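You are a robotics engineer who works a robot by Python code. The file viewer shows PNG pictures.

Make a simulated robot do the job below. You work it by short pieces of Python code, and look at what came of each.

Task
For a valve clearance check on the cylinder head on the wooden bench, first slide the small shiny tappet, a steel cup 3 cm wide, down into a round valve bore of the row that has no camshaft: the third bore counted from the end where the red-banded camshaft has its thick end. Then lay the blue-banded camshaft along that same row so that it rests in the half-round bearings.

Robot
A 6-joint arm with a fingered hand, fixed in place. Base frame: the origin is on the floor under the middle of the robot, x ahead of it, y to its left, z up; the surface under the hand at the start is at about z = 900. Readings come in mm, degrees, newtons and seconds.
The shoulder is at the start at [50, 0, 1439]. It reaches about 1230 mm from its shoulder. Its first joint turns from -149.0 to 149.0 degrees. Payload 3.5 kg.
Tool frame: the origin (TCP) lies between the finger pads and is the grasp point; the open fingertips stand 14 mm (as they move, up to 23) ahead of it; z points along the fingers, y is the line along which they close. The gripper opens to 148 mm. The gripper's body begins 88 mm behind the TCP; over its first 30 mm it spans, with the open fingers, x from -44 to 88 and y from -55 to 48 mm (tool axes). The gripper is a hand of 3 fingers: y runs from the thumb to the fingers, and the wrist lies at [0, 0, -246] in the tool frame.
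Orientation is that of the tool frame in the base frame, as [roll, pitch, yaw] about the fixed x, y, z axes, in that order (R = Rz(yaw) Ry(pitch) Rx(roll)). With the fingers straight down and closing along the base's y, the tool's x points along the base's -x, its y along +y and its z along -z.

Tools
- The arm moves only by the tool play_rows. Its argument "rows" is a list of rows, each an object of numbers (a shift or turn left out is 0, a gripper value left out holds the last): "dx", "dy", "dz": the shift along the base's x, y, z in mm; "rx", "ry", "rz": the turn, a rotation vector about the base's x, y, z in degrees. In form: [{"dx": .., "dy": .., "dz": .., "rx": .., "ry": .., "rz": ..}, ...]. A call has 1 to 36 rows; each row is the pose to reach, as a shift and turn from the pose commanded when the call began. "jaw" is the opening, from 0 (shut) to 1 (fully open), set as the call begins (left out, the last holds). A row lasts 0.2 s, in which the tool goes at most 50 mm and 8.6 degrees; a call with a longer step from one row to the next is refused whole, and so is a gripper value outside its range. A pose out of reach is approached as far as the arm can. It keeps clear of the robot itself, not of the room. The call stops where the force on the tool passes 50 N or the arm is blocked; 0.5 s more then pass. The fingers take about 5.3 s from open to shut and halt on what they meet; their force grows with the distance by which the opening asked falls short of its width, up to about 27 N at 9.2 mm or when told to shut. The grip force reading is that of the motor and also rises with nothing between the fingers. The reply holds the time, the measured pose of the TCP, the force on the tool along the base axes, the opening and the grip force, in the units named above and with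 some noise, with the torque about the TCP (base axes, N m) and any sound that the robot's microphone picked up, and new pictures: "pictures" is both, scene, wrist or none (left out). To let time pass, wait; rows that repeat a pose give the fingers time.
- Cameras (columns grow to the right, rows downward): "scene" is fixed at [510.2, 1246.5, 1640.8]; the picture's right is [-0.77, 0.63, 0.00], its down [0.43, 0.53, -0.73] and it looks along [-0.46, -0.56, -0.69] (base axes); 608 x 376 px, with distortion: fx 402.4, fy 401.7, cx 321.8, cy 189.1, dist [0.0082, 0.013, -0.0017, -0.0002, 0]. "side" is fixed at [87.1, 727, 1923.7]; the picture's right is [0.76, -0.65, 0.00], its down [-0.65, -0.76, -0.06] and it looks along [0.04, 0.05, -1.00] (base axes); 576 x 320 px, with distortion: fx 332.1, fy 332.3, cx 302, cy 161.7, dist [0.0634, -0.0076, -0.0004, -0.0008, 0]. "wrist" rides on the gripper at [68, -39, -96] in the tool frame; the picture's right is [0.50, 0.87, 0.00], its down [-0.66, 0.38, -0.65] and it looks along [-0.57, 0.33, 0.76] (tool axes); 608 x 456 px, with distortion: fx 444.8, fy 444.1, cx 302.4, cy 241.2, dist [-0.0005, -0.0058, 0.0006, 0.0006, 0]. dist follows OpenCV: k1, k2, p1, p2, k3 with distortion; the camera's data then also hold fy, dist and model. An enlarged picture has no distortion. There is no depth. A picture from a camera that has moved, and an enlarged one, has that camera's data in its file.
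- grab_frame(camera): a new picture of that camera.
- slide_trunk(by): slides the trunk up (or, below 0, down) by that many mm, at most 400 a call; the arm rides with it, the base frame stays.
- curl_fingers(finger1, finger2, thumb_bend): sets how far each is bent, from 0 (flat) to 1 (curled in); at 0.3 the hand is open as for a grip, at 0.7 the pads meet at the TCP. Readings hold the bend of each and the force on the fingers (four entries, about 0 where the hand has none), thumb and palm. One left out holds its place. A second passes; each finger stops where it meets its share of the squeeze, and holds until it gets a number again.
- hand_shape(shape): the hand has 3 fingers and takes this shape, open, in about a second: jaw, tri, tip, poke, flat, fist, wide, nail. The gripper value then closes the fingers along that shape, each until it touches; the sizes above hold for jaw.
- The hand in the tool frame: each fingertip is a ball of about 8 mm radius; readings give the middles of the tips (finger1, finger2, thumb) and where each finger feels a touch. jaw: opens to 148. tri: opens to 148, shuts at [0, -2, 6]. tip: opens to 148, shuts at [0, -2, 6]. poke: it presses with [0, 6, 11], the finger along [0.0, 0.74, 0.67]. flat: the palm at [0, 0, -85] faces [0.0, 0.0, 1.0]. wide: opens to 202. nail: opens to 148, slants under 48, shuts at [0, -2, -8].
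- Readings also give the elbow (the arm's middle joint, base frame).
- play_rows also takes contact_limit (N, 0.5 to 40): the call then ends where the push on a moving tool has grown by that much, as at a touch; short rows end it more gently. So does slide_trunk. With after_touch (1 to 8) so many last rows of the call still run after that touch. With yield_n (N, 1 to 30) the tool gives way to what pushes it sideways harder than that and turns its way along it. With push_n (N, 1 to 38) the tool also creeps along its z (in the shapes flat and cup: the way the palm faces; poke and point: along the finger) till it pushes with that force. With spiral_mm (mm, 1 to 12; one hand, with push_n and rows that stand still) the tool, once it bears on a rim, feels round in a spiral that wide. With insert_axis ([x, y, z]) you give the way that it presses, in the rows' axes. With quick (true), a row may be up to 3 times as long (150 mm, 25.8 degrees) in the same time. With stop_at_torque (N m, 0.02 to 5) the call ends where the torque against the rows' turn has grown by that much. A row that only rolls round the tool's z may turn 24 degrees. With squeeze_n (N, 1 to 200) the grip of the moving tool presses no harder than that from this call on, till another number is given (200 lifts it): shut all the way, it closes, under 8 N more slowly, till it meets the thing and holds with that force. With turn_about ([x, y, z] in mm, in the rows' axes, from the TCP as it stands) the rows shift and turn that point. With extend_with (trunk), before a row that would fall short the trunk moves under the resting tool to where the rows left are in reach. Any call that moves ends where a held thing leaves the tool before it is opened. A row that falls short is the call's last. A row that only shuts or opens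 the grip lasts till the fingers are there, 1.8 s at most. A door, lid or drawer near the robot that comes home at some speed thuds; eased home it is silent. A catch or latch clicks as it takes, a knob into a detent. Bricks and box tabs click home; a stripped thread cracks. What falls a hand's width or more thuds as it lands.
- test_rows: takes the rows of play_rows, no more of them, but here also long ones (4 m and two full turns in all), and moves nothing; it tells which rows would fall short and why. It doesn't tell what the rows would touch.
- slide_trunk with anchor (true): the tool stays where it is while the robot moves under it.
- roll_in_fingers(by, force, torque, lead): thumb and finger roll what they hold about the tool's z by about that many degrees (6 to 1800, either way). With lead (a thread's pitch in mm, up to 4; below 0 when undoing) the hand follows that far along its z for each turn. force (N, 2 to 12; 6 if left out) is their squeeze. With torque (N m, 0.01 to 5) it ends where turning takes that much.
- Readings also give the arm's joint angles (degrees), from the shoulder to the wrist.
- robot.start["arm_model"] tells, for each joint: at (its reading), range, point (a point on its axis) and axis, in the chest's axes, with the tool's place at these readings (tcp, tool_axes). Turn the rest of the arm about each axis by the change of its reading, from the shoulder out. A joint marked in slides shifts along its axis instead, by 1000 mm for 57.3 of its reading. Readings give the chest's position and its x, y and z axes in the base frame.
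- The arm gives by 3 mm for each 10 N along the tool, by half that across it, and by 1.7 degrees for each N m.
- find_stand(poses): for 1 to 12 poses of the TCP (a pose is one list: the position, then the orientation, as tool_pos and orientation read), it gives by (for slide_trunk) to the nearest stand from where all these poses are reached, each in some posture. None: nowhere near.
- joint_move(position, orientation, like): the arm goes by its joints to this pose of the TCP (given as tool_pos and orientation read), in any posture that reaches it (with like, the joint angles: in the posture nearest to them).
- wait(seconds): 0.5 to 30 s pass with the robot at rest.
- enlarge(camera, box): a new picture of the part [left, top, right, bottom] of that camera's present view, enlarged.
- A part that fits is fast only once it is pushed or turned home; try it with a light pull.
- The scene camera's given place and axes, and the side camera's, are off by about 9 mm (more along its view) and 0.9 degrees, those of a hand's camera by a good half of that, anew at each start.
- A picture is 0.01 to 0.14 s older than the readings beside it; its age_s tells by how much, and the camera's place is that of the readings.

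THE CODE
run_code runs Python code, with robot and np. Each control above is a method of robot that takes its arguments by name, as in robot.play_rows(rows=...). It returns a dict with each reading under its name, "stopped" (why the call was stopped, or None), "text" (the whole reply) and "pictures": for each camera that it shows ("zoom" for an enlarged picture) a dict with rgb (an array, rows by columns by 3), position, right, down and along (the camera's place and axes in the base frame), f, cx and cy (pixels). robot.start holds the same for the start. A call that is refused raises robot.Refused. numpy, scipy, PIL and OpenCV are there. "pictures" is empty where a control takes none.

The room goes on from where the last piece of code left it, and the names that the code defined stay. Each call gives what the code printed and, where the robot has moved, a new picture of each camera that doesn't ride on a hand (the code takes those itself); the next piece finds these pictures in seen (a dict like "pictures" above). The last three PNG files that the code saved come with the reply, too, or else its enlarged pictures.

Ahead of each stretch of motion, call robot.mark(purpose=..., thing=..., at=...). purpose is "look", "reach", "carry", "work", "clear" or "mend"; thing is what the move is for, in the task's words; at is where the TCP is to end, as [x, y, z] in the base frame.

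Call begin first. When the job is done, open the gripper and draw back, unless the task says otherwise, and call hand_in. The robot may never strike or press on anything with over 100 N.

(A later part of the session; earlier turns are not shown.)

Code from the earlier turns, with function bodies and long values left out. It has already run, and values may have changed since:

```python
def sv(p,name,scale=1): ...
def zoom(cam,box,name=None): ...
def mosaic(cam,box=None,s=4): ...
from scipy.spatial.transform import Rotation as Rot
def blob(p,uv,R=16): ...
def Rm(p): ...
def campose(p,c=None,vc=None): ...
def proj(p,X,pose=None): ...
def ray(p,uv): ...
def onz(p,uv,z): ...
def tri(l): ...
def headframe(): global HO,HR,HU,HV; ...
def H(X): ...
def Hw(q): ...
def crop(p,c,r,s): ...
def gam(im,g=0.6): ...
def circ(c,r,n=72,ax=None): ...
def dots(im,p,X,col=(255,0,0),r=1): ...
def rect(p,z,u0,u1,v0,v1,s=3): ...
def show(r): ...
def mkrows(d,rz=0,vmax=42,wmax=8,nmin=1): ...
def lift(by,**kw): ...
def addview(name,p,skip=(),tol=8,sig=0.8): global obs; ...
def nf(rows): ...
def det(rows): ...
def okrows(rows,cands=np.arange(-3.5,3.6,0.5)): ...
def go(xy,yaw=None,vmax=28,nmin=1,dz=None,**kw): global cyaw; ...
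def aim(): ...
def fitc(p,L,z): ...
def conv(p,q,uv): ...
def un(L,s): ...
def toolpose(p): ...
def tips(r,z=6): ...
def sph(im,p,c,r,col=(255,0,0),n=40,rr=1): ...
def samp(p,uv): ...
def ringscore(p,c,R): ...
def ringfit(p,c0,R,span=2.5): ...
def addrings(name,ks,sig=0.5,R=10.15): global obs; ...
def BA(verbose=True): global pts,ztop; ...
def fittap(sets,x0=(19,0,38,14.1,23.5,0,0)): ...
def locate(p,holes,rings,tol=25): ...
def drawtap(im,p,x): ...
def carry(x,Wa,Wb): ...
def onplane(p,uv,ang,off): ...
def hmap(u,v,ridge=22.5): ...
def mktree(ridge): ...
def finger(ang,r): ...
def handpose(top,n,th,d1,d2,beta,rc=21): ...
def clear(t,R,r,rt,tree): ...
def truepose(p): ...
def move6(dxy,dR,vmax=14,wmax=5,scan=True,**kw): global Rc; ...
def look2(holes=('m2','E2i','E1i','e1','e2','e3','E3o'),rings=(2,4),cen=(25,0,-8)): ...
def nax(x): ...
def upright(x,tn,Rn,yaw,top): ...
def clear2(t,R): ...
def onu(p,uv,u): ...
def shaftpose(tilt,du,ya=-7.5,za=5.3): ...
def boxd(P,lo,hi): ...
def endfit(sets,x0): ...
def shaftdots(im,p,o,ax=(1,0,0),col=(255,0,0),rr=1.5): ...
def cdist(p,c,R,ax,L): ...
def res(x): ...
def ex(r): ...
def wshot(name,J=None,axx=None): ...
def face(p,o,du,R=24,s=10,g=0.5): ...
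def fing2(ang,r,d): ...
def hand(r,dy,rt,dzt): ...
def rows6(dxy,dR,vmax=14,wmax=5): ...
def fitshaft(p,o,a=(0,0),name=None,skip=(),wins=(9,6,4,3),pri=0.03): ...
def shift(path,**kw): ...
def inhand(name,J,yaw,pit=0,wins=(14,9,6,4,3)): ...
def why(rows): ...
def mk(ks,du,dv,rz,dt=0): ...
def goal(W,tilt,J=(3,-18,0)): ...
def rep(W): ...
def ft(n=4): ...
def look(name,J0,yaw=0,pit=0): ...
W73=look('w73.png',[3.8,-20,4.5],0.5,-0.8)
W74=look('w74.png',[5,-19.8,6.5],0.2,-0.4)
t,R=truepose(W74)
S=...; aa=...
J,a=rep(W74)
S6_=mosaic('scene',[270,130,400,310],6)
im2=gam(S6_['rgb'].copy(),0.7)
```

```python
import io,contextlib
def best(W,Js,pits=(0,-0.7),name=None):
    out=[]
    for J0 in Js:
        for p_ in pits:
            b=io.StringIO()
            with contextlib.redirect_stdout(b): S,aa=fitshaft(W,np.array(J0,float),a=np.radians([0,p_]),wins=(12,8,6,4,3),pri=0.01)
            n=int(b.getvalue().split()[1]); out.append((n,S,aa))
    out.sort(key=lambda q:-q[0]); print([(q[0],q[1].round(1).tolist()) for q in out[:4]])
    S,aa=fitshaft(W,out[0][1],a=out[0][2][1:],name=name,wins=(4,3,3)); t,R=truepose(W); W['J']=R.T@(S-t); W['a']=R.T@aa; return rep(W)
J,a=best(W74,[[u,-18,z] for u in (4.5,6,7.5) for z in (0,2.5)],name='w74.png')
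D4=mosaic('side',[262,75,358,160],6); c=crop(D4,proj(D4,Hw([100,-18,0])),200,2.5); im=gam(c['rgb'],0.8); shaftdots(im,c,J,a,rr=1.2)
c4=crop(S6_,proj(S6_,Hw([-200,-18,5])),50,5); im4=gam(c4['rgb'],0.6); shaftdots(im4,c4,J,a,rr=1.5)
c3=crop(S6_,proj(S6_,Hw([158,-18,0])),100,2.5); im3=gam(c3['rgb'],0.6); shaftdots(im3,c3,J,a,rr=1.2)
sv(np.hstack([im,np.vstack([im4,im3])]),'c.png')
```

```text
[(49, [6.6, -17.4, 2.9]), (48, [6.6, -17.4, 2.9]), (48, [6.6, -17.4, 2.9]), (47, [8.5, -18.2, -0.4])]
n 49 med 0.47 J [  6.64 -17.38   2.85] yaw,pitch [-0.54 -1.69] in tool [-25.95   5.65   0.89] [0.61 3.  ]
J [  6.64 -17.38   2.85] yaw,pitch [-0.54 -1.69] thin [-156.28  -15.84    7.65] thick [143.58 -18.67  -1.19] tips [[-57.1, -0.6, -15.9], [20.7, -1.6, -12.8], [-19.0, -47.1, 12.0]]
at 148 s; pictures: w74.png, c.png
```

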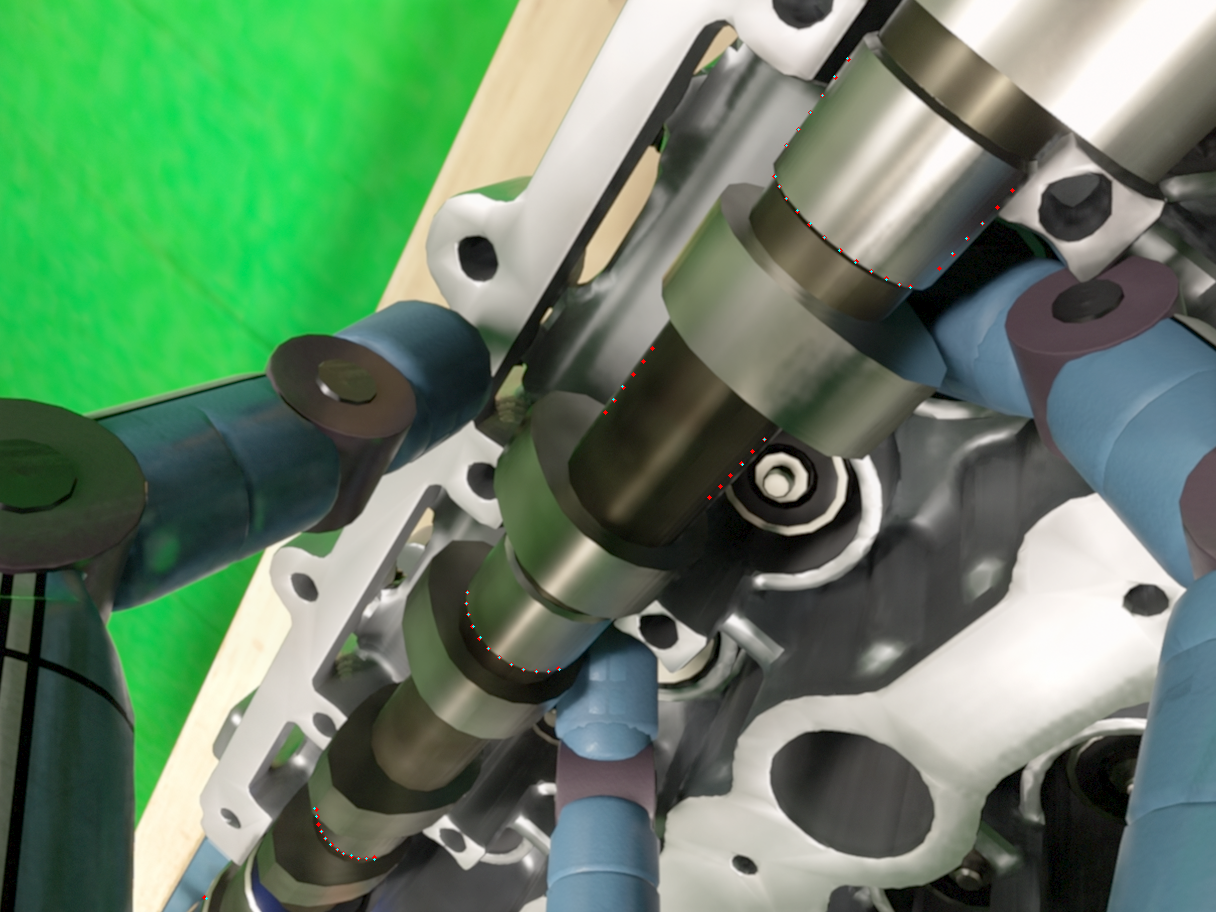

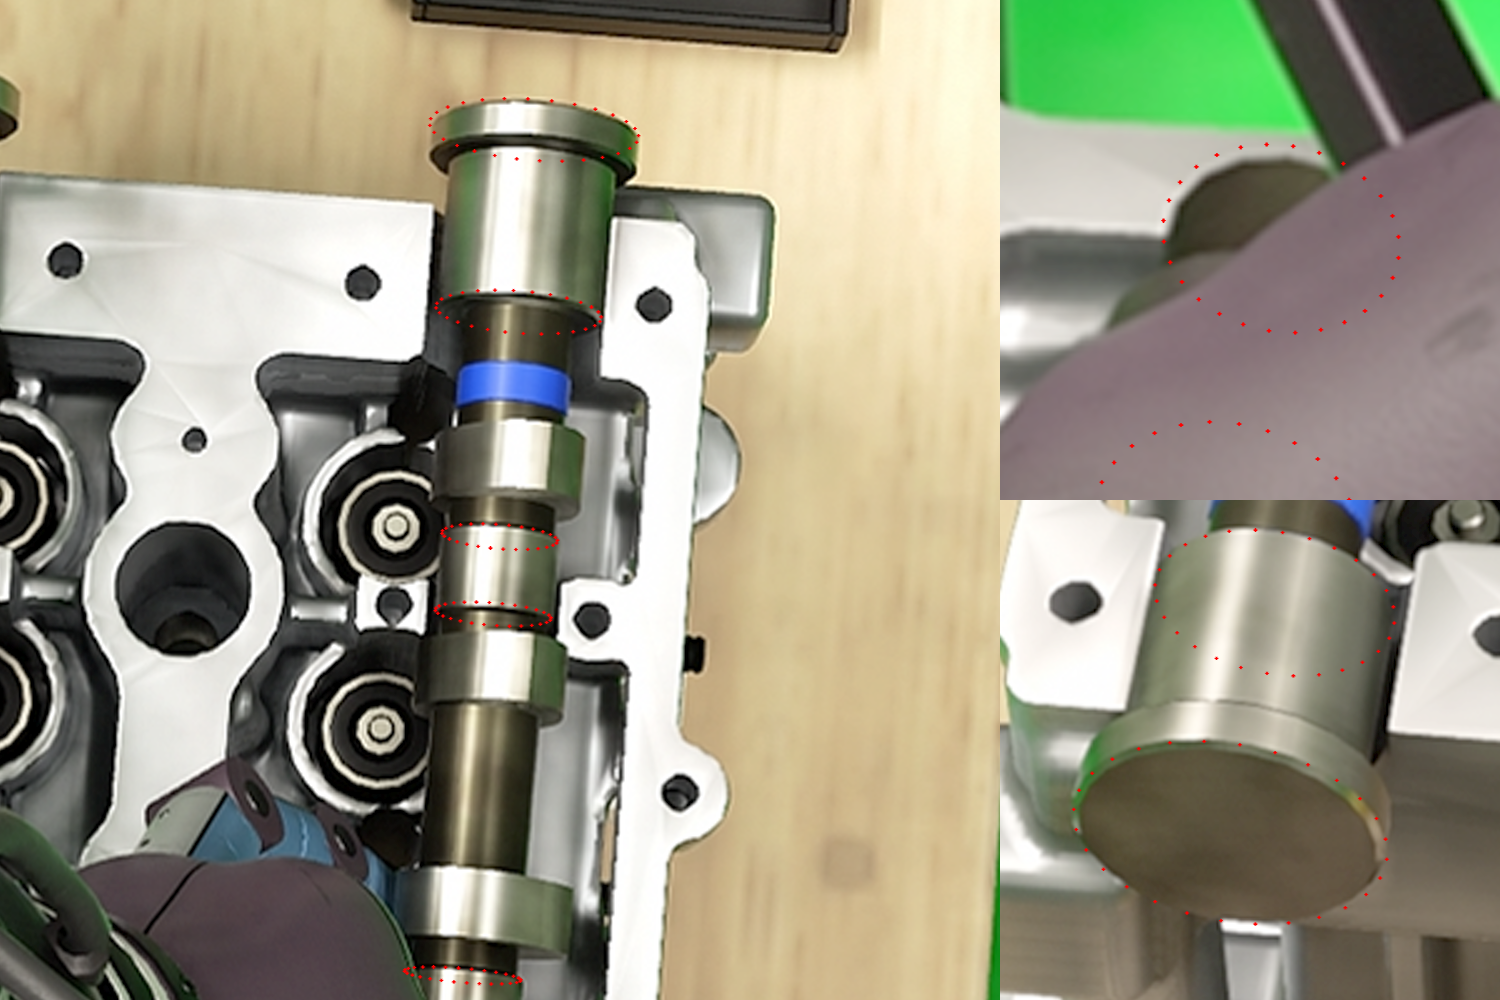

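```python
robot.mark(purpose='mend',thing='blue-banded camshaft',at=[float(x) for x in Hw([-23,-22,12])])
r=lift(6.5); ex(r)
def look2(name,us=(4,6.5),vs=(-18,),zs=(0,2.5,5),pits=(0,-0.8,-1.6)):
    W=mosaic('wrist',None,2); locate(W,['E0o','E1i','E2i','E3i','e2','m2','m3'],[4])
    best(W,[[u,v,z] for u in us for v in vs for z in zs],pits,name); print('TCP',truepose(W)[0]); return W
W75=look2('w75.png')
```

```text
{'stopped': None, 'time': 148.6, 'tool_pos': [152.0, 739.6, 1047.1], 'orientation': [-152.2, 1.6, -134.6], 'force': [-4.6, 2.5, -1.1], 'ft_torque': [0.04, 0.06, 0.1], 'grip_width': 52.4, 'grasp_force': 3.1, 'finger forces': [2.1, 4.0, 0.0, 0.0, 0.0, 0.0], 'fingertips': [[42.4, 25.9, 6.2], [-43.4, 23.2, 6.8], [-0.3, -25.0, 6.1]], 'joint angles': [-88.7, 0.0, 10.8, 10.7, -21.9, -107.6, -49.6], 'chest position': [-0.1, 0.2, 1264.2]}
['touch: [[42.3, 20.4, 3.7], [-42.7, 17.4, 8.8], -]']
['bend: [0.47, 0.48, 0.6]', 'touch: [[42.3, 20.4, 3.7], [-42.7, 17.4, 8.8], -]']
{'E0o': 0.9, 'E2i': 0.4, 'E3i': 0.4, 'e2': 0.0, 'm2': 0.4, 'm3': 0.5, 'ring4': 0.3} [-1.23 -1.25  0.35  0.06 -0.06  0.03]
[(52, [6.0, -17.2, 3.5]), (52, [6.1, -17.2, 3.5]), (50, [5.7, -17.0, 4.1]), (50, [5.7, -17.0, 4.1])]
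n 46 med 0.46 J [  5.72 -17.15   4.19] yaw,pitch [-0.58 -2.56] in tool [-24.58   4.45   6.75] [1.15 4.1 ]
J [  5.72 -17.15   4.19] yaw,pitch [-0.58 -2.56] thin [-157.11  -15.49   11.47] thick [142.58 -18.54  -1.92] tips [[-61.1, 1.7, -7.2], [24.7, -0.5, -4.1], [-18.8, -43.0, 17.9]]
TCP [-19.07 -18.06  11.55]
at 149 s; pictures: scene, side, w75.png
```

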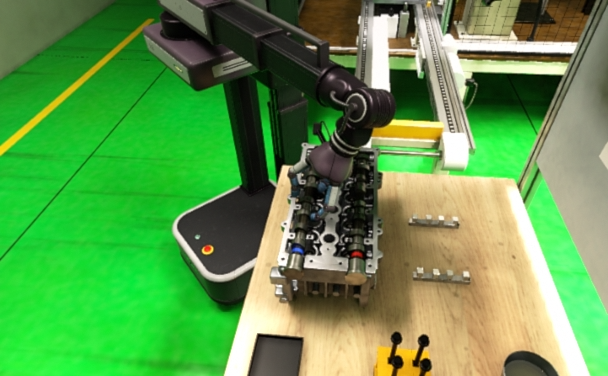

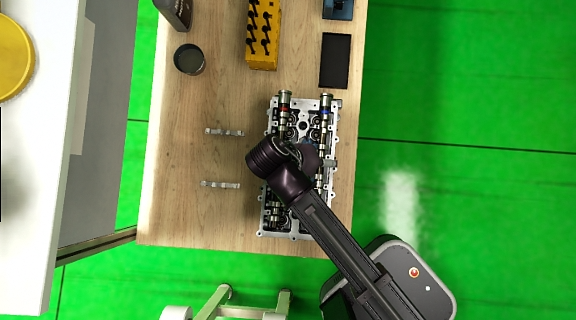

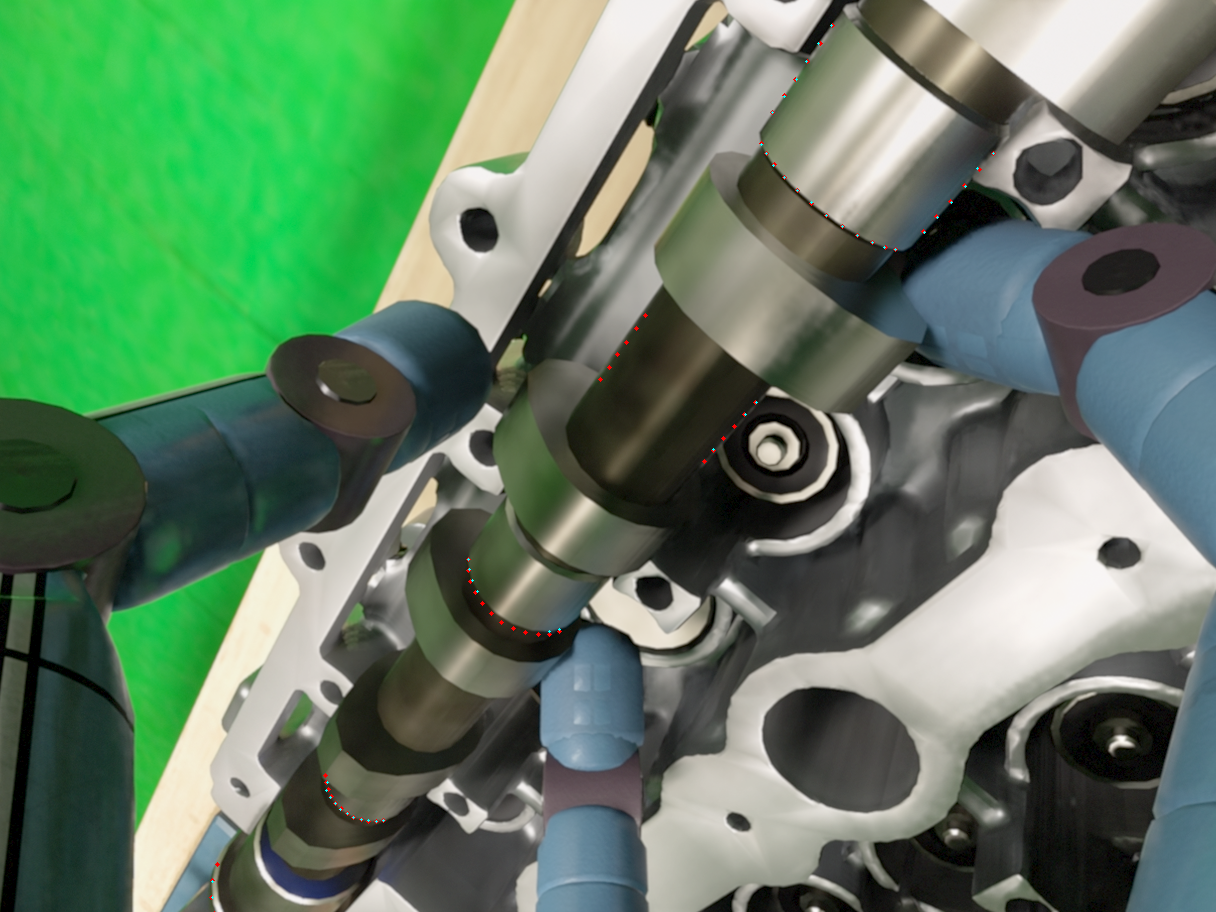

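```python
robot.mark(purpose='clear',thing='blue-banded camshaft',at=[float(x) for x in Hw([-19,-12,58])])
r=shift([(0,3),(0,5.5)])
r=lift(46,contact_limit=9); ex(r)
W76=look2('w76.png',us=(4,6.5,8))
S7_=mosaic('scene',[270,130,400,310],6); im2=gam(S7_['rgb'].copy(),0.7); shaftdots(im2,S7_,[6.5,-18,0],rr=1); sv(im2,'s5.png',1.2)
```

```text
ok [-3.  -2.5 -2.  -1.5 -1.  -0.5  0.   0.5  1.   1.5  2.   2.5] dz -0.25 rows 2
{'stopped': None, 'time': 149.9, 'tool_pos': [150.2, 741.4, 1046.0], 'orientation': [-152.2, 1.7, -134.9], 'force': [-1.0, 0.1, 0.2], 'ft_torque': [0.03, 0.05, 0.03], 'grip_width': 48.7, 'grasp_force': 2.3, 'finger forces': [4.1, 0.4, 0.1, 0.1, 0.0, 0.0], 'fingertips': [[39.1, 25.3, 7.1], [-35.8, 23.2, 7.2], [-0.3, -25.0, 6.1]], 'joint angles': [-88.9, 0.0, 10.9, 10.8, -21.8, -107.8, -49.3], 'chest position': [0.3, -0.2, 1264.3]}
['touch: [[39.0, 19.5, 4.3], [-37.3, 15.6, 8.6], -]', "joints allow a turn about the tool's z of: [220.0, -120.0]"]
['bend: [0.49, 0.51, 0.6]', 'touch: [[39.0, 19.5, 4.3], [-37.3, 15.6, 8.6], -]']
{'stopped': 'the held thing left the tool; the commanded pose is now the measured one', 'time': 150.6, 'tool_pos': [150.8, 742.3, 1047.8], 'orientation': [-152.2, 1.4, -135.0], 'force': [-1.4, 2.3, -1.8], 'ft_torque': [0.11, -0.05, -0.06], 'grip_width': 45.8, 'grasp_force': 1.2, 'finger forces': [2.9, 0.0, 0.1, 0.0, 0.0, 0.0], 'fingertips': [[38.9, 20.5, 3.7], [-38.2, 22.3, 5.6], [-0.3, -25.0, 6.1]], 'joint angles': [-88.9, 0.0, 10.9, 10.8, -21.7, -108.0, -49.1], 'chest position': [0.3, 0.2, 1264.2]}
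['touch: [[39.1, 13.4, 3.8], -, -]']
['bend: [0.51, 0.5, 0.6]', 'touch: [[39.1, 13.4, 3.8], -, -]']
{'E0o': 0.8, 'E1i': 0.1, 'E2i': 0.2, 'E3i': 0.1, 'e2': 0.4, 'm2': 0.3, 'm3': 0.5, 'ring4': 0.0} [-1.55 -2.08  0.46  0.08 -0.1   0.05]
[(45, [5.1, -17.0, 4.4]), (45, [6.2, -17.6, 2.6]), (45, [6.2, -17.6, 2.6]), (45, [6.1, -17.6, 2.6])]
n 42 med 0.29 J [  5.07 -17.02   4.55] yaw,pitch [ 0.11 -2.75] in tool [-23.5    0.84   8.29] [2.16 3.6 ]
J [  5.07 -17.02   4.55] yaw,pitch [ 0.11 -2.75] thin [-157.75  -17.34   12.37] thick [141.91 -16.75  -2.03] tips [[-57.1, 2.6, -2.2], [20.0, 3.2, -2.8], [-18.5, -38.8, 18.0]]
TCP [-18.62 -13.83  11.67]
at 151 s; pictures: scene, side, w76.png, s5.png
```

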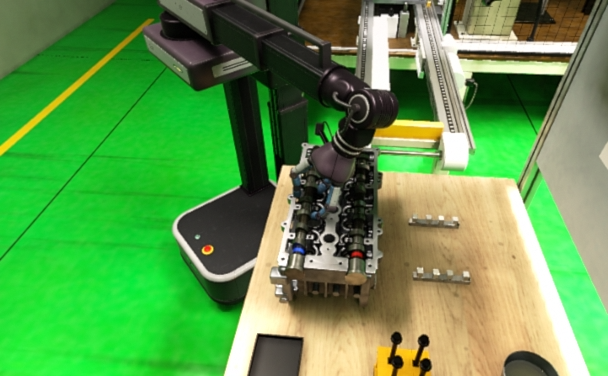

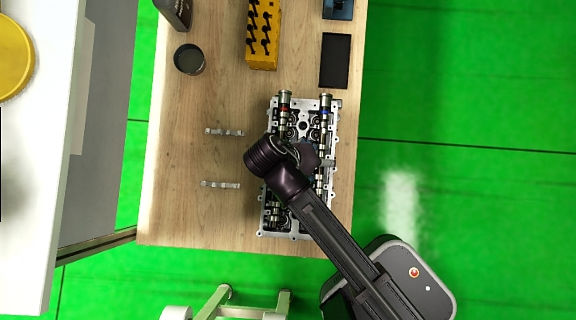

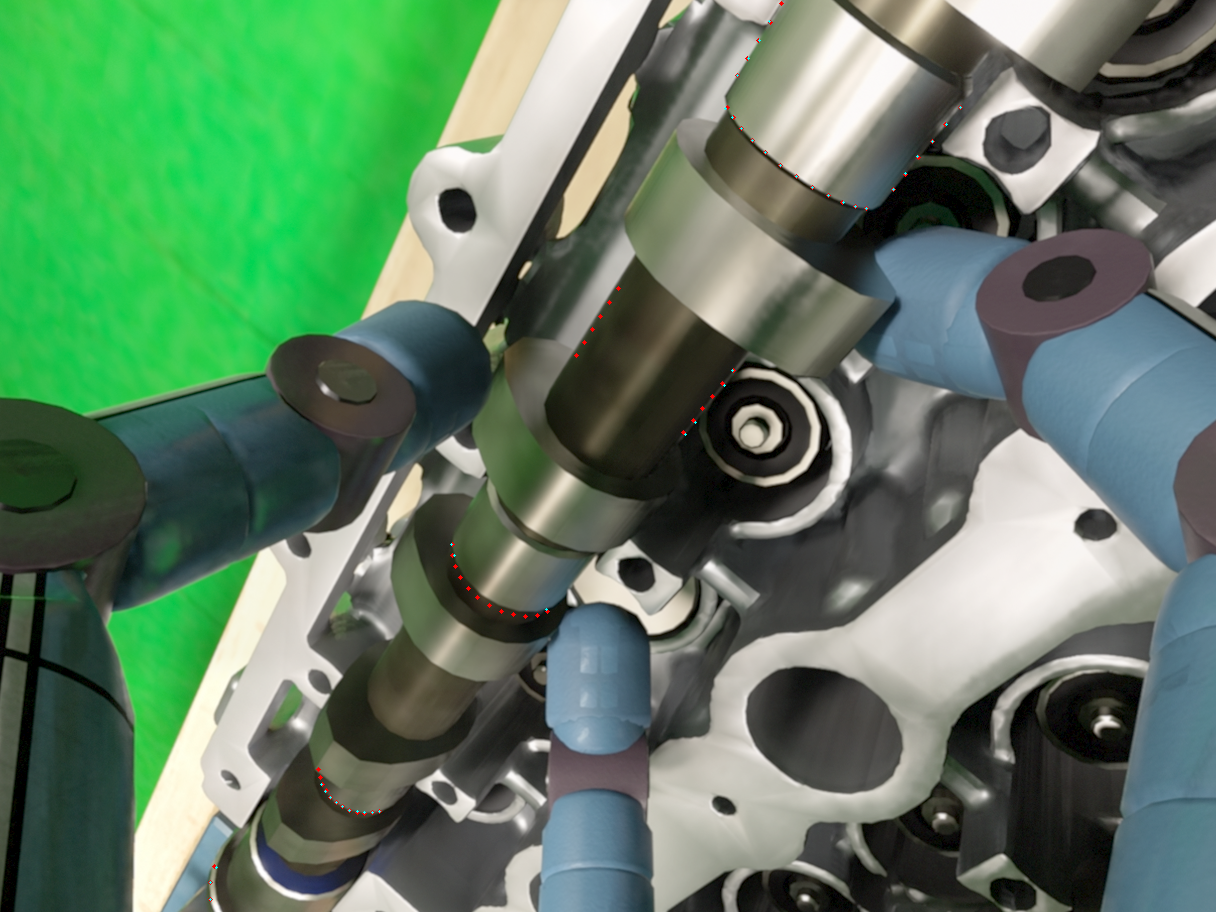

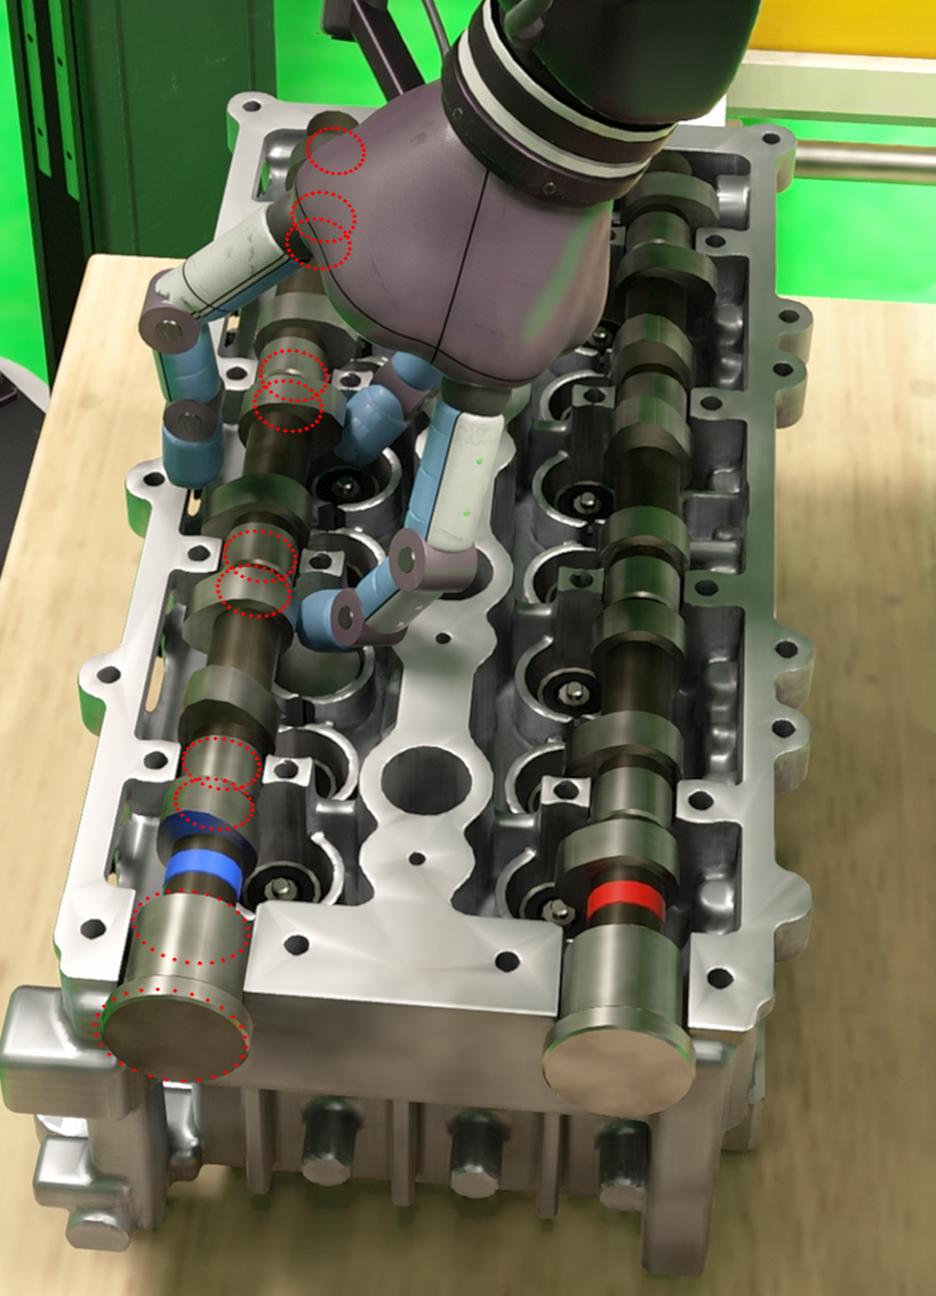

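```python
Rc=Rot.from_euler('xyz',r['orientation'],degrees=True)
r=lift(46,contact_limit=9); ex(r)
if r['stopped']: Rc=Rot.from_euler('xyz',r['orientation'],degrees=True)
W77=look2('w77.png',us=(4,6.5,8))
S8_=mosaic('scene',[270,130,400,310],6); im2=gam(S8_['rgb'].copy(),0.7); shaftdots(im2,S8_,[6.5,-18,0],rr=1); sv(im2,'s5.png',1.2)
```

```text
{'stopped': None, 'time': 154.2, 'tool_pos': [150.0, 741.8, 1092.9], 'orientation': [-152.1, 1.4, -134.9], 'force': [0.5, 0.3, -1.2], 'ft_torque': [-0.01, -0.03, -0.01], 'grip_width': 47.7, 'grasp_force': 0.1, 'finger forces': [0.0, 0.0, 0.0, 0.0, 0.0, 0.0], 'fingertips': [[38.9, 21.6, 6.2], [-39.7, 22.0, 5.2], [0.6, -25.5, 6.0]], 'joint angles': [-88.9, 0.0, 10.9, 10.9, -21.7, -108.1, -49.3], 'chest position': [-0.3, 0.0, 1311.0]}
['bend: [0.5, 0.5, 0.6]']
{'E0o': 1.0, 'E1i': 3.7, 'E2i': 0.3, 'E3i': 0.5, 'e2': 0.5, 'm2': 0.6, 'ring4': 0.1} [-0.88 -1.75 -0.51  0.07 -0.04 -0.07]
[(67, [6.3, -17.5, 1.9]), (67, [6.3, -17.5, 1.9]), (67, [6.3, -17.5, 1.9]), (67, [6.3, -17.5, 1.9])]
n 66 med 0.57 J [  6.27 -17.52   1.88] yaw,pitch [-0.22 -1.46] in tool [-23.58  23.13  50.77] [1.04 2.55]
J [  6.27 -17.52   1.88] yaw,pitch [-0.22 -1.46] thin [-156.68  -16.88    6.04] thick [143.22 -18.05  -1.61] tips [[-57.1, 2.0, 40.5], [21.4, 2.9, 43.0], [-19.3, -39.4, 63.7]]
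TCP [-18.56 -14.1   57.02]
at 154 s; pictures: scene, side, w77.png, s5.png
```

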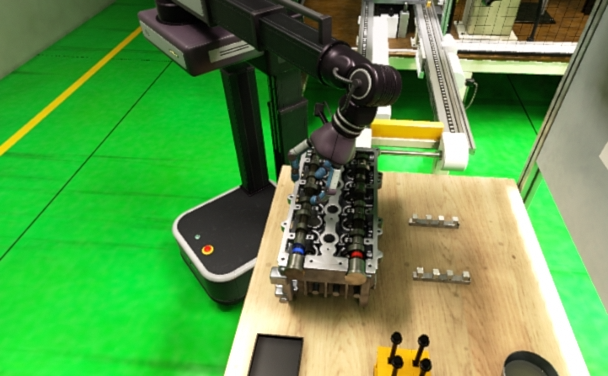

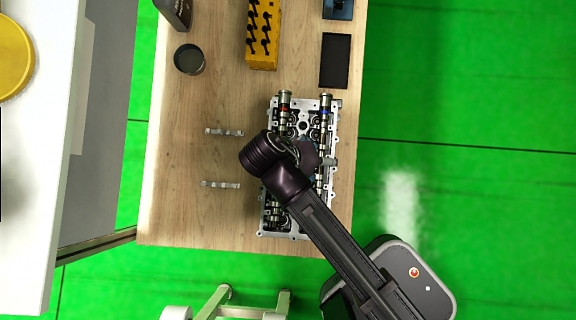

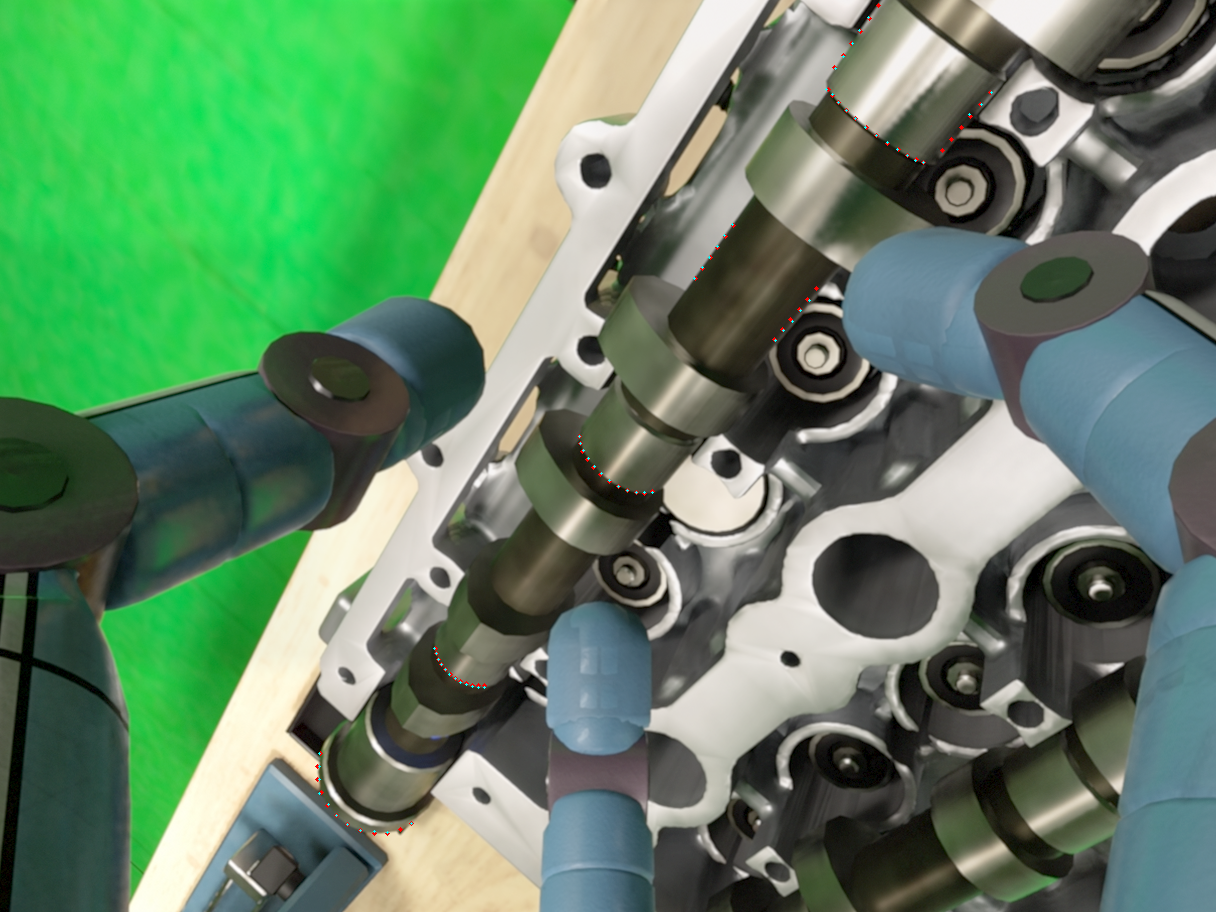

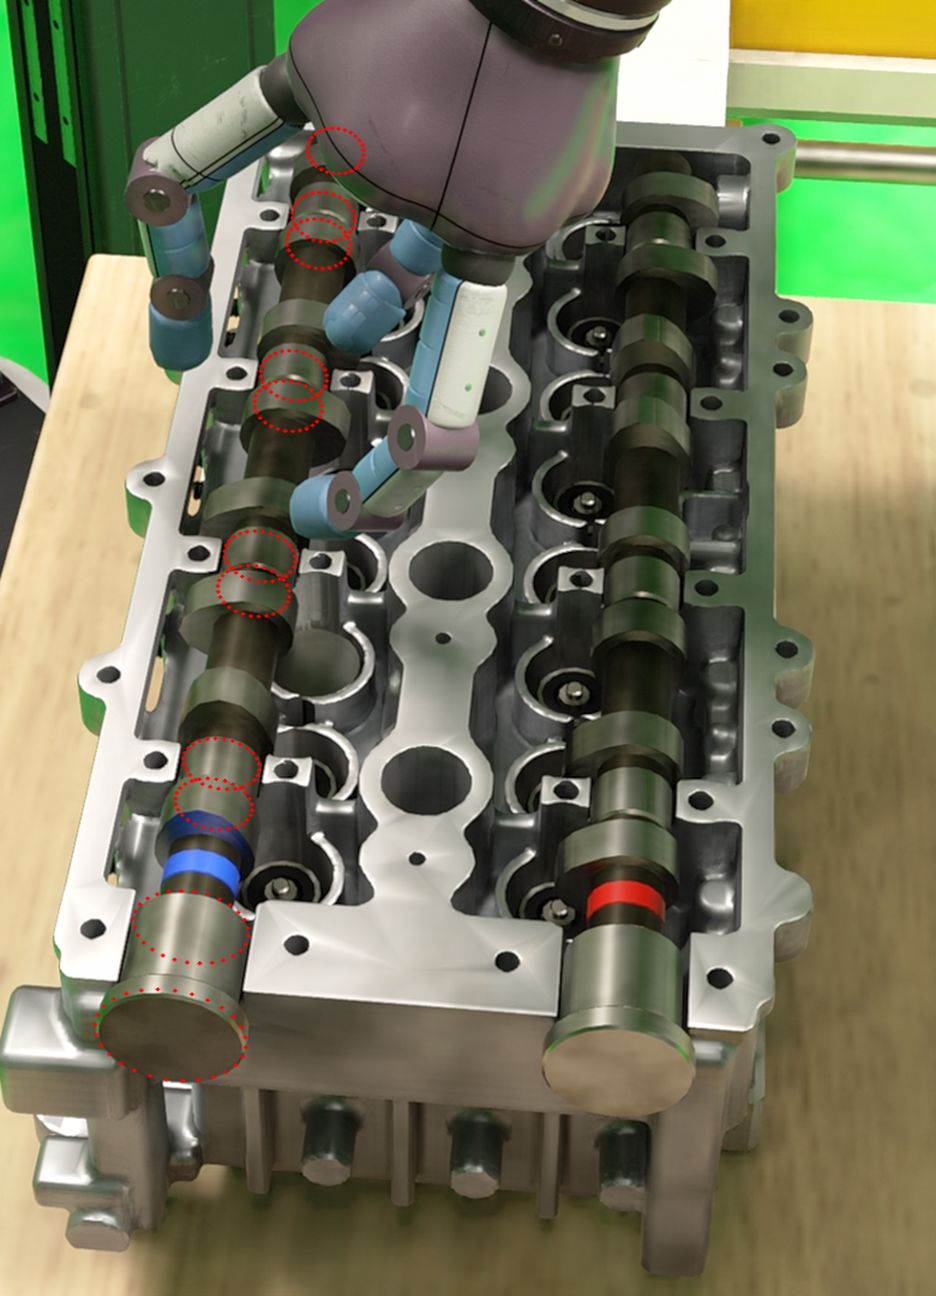

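```python
def strip(p,o,ax=(1,0,0),us=(-160,-80,0,80,150),r=45,s=4):
    out=[]
    for u in us:
        c=crop(p,proj(p,Hw([u+o[0],o[1],0])),r,s); im=gam(c['rgb'],0.55); shaftdots(im,c,o,ax,rr=1.2); out.append(im)
    return np.hstack(out)
t,R=truepose(W77); J=t+R@W77['J']; a=R@W77['a']
sv(np.vstack([strip(S8_,[6.3,-18,0]),strip(S8_,J,a),strip(S8_,[6.3,93.8,0])]),'c.png')
```

```text
at 154 s; pictures: c.png
```

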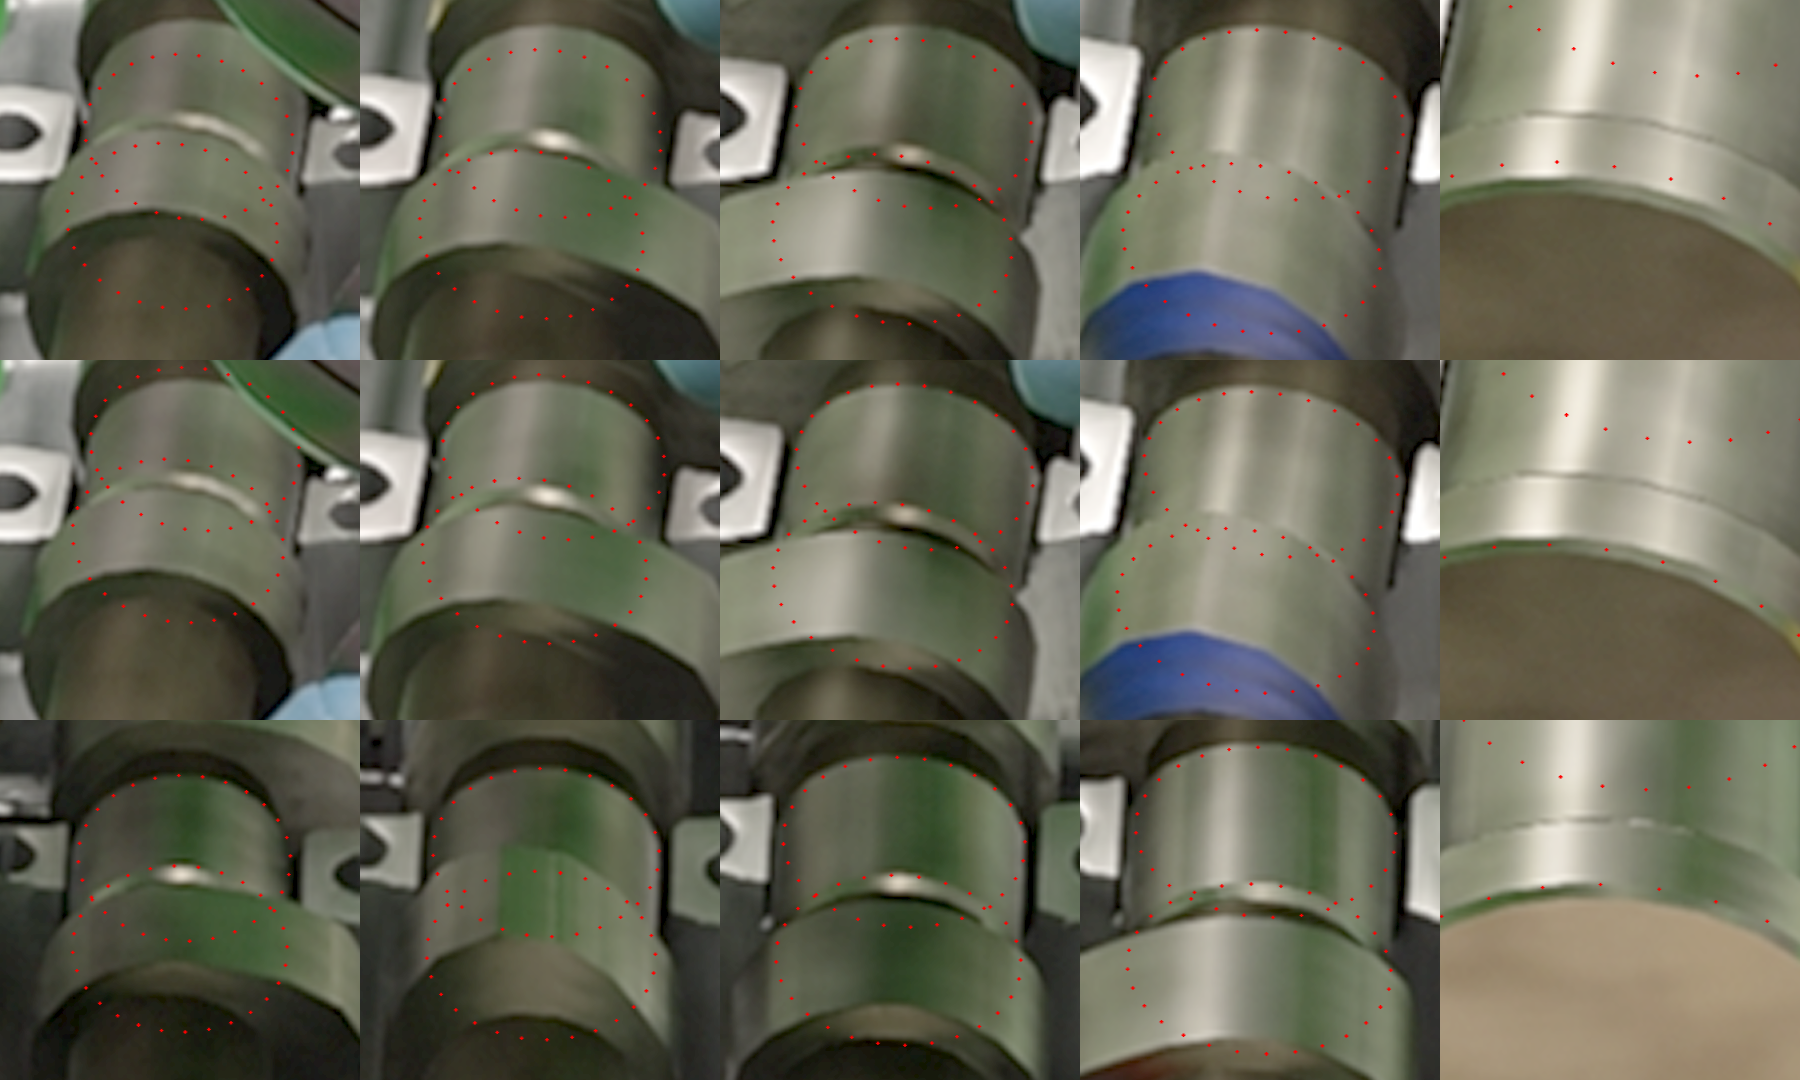

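```python
robot.mark(purpose='work',thing='blue-banded camshaft',at=[float(x) for x in Hw([-5,-14.5,20])])
r=shift([(4,0),(11,-0.2),(18,-0.4),(21.5,-0.5)])
r=lift(-37,contact_limit=6); ex(r)
W78=look2('w78.png',us=(6.3,),zs=(2,),pits=(-1.2,))
```

```text
ok [-2.5 -2.  -1.5 -1.  -0.5  0.   0.5  1.   1.5  2.   2.5] dz 0.0 rows 4
{'stopped': None, 'time': 155.7, 'tool_pos': [167.0, 757.5, 1093.7], 'orientation': [-152.1, 1.4, -134.9], 'force': [0.0, 0.4, -0.1], 'ft_torque': [0.03, -0.02, 0.01], 'grip_width': 47.7, 'grasp_force': 0.1, 'finger forces': [0.0, 0.0, 0.0, 0.0, 0.0, 0.0], 'fingertips': [[38.9, 21.6, 6.2], [-39.7, 22.0, 5.2], [0.6, -25.5, 6.0]], 'joint angles': [-87.8, 0.0, 11.3, 11.3, -22.0, -107.6, -50.4], 'chest position': [0.7, -0.3, 1311.1]}
["joints allow a turn about the tool's z of: [220.0, -120.0]"]
['bend: [0.5, 0.5, 0.6]']
{'stopped': None, 'time': 158.5, 'tool_pos': [166.3, 757.6, 1056.9], 'orientation': [-152.1, 1.4, -135.0], 'force': [0.2, -0.3, -0.3], 'ft_torque': [0.03, -0.02, 0.0], 'grip_width': 47.7, 'grasp_force': 0.0, 'finger forces': [0.0, 0.0, 0.1, 0.0, 0.1, 0.0], 'fingertips': [[38.9, 21.6, 6.2], [-39.7, 22.0, 5.2], [0.6, -25.5, 6.0]], 'joint angles': [-87.8, 0.0, 11.3, 11.3, -22.0, -107.7, -50.4], 'chest position': [0.1, 0.1, 1274.0]}
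['bend: [0.5, 0.5, 0.6]']
{'E0o': 0.8, 'E1i': 0.2, 'E2i': 0.9, 'e2': 0.9, 'm2': 0.4, 'ring4': 0.4} [-1.12 -1.33  0.09  0.07 -0.11  0.02]
[(48, [6.6, -17.8, 1.5])]
n 48 med 0.61 J [  6.56 -17.76   1.58] yaw,pitch [-0.11 -1.33] in tool [-2.93  6.91 18.9 ] [1.11 2.4 ]
J [  6.56 -17.76   1.58] yaw,pitch [-0.11 -1.33] thin [-156.4   -17.46    5.36] thick [143.52 -18.02  -1.59] tips [[-35.4, 1.1, 4.9], [43.2, 2.0, 7.4], [2.4, -40.3, 28.1]]
TCP [  3.17 -15.    21.44]
at 159 s; pictures: scene, side, w78.png
```

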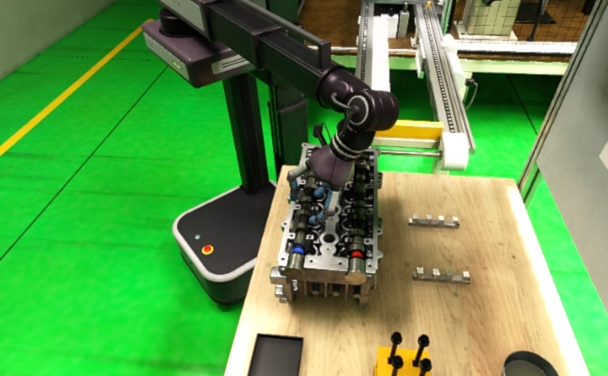

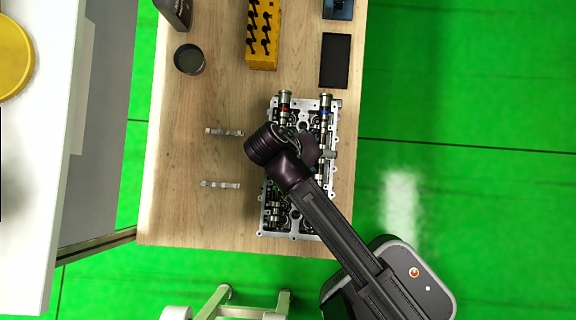

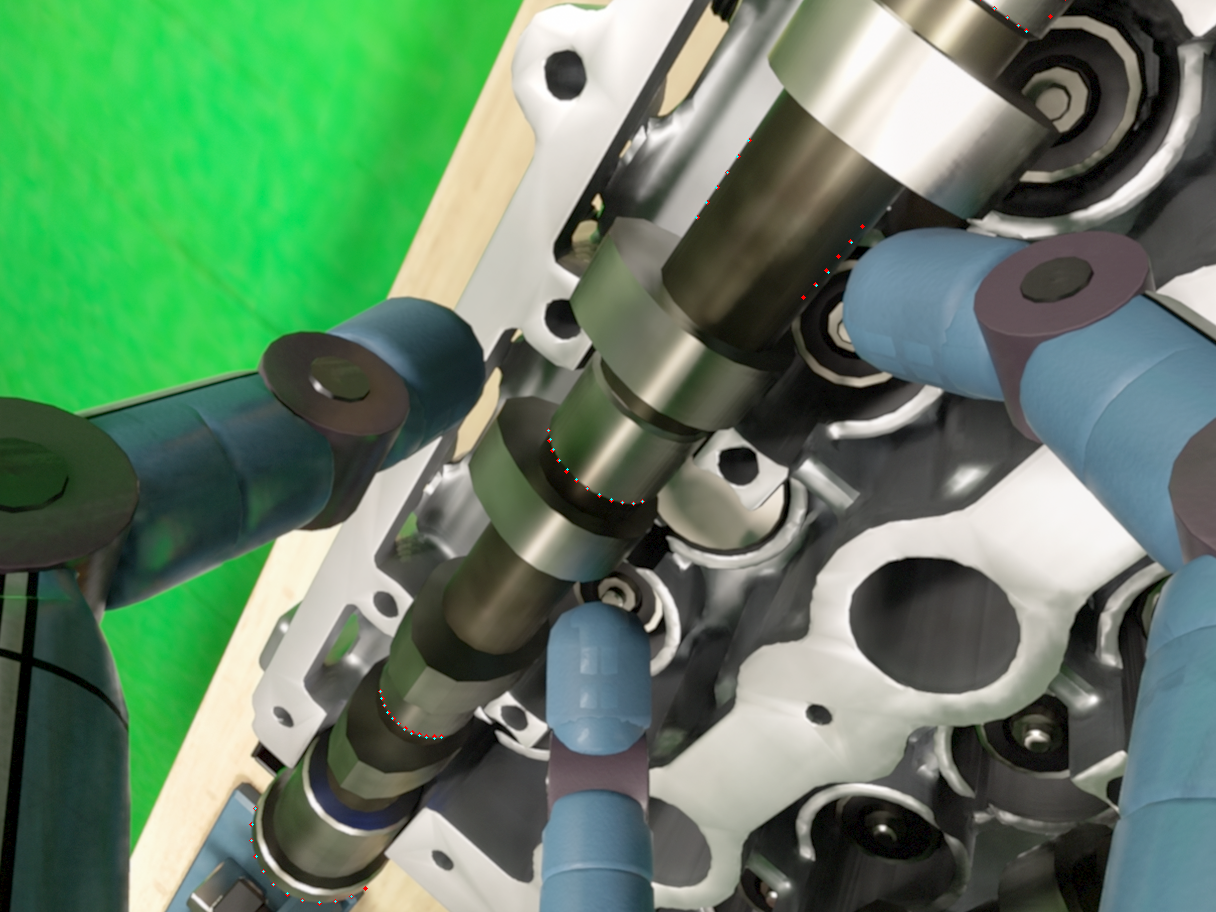

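```python
r=shift([(-2.5,-0.9),(-4.8,-1.5),(-6.4,-1.5),(-7.7,-1.5),(-8.8,-1.5),(-9.7,-1.5)],contact_limit=12)
if r['stopped']: Rc=Rot.from_euler('xyz',r['orientation'],degrees=True)
W79=look2('w79.png',us=(2.5,4.5,6.3),zs=(-1,1.5),pits=(0,-1.2))
S9_=mosaic('scene',[270,130,400,310],6)
t,R=truepose(W79); J=t+R@W79['J']; a=R@W79['a']
sv(np.vstack([strip(S8_,[6.3,-18,0]),strip(S9_,[J[0],-18,0])]),'c.png')
```

```text
ok [-2.  -1.5 -1.  -0.5  0.   0.5  1.   1.5  2.   2.5] dz 0.25 rows 6
{'stopped': None, 'time': 160.4, 'tool_pos': [163.1, 751.9, 1055.3], 'orientation': [-152.2, 1.7, -135.2], 'force': [4.3, 5.6, -2.6], 'ft_torque': [0.15, -0.21, -0.17], 'grip_width': 48.2, 'grasp_force': 3.9, 'finger forces': [7.8, 0.0, 0.0, 0.1, 0.0, 0.0], 'fingertips': [[41.1, 22.3, 4.1], [-39.7, 22.0, 5.2], [0.6, -25.5, 6.0]], 'joint angles': [-88.2, 0.0, 11.1, 11.1, -22.0, -107.4, -49.6], 'chest position': [0.6, 1.3, 1273.8]}
['touch: [[47.7, 21.1, 8.0], -, -]', "joints allow a turn about the tool's z of: [220.0, -120.0]"]
['bend: [0.5, 0.5, 0.6]', 'touch: [[47.7, 21.1, 8.0], -, -]']
{'E0o': 0.7, 'E1i': 0.3, 'E2i': 0.5, 'e2': 0.5, 'm2': 0.4, 'ring4': 0.2} [-1.07 -1.83 -0.06  0.1  -0.04 -0.01]
[(45, [4.7, -17.3, 1.2]), (45, [4.7, -17.3, 1.2]), (44, [4.7, -17.8, 1.3]), (44, [4.7, -17.8, 1.3])]
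n 45 med 0.47 J [  4.7  -17.28   1.19] yaw,pitch [-0.16 -1.  ] in tool [-7.31  7.75 17.58] [1.4  2.43]
J [  4.7  -17.28   1.19] yaw,pitch [-0.16 -1.  ] thin [-158.28  -16.82    4.04] thick [141.68 -17.66  -1.2 ] tips [[-43.8, 2.1, 4.8], [37.0, 1.0, 6.5], [-4.1, -41.2, 26.7]]
TCP [ -3.21 -15.86  20.11]
at 160 s; pictures: scene, side, w79.png, c.png
```

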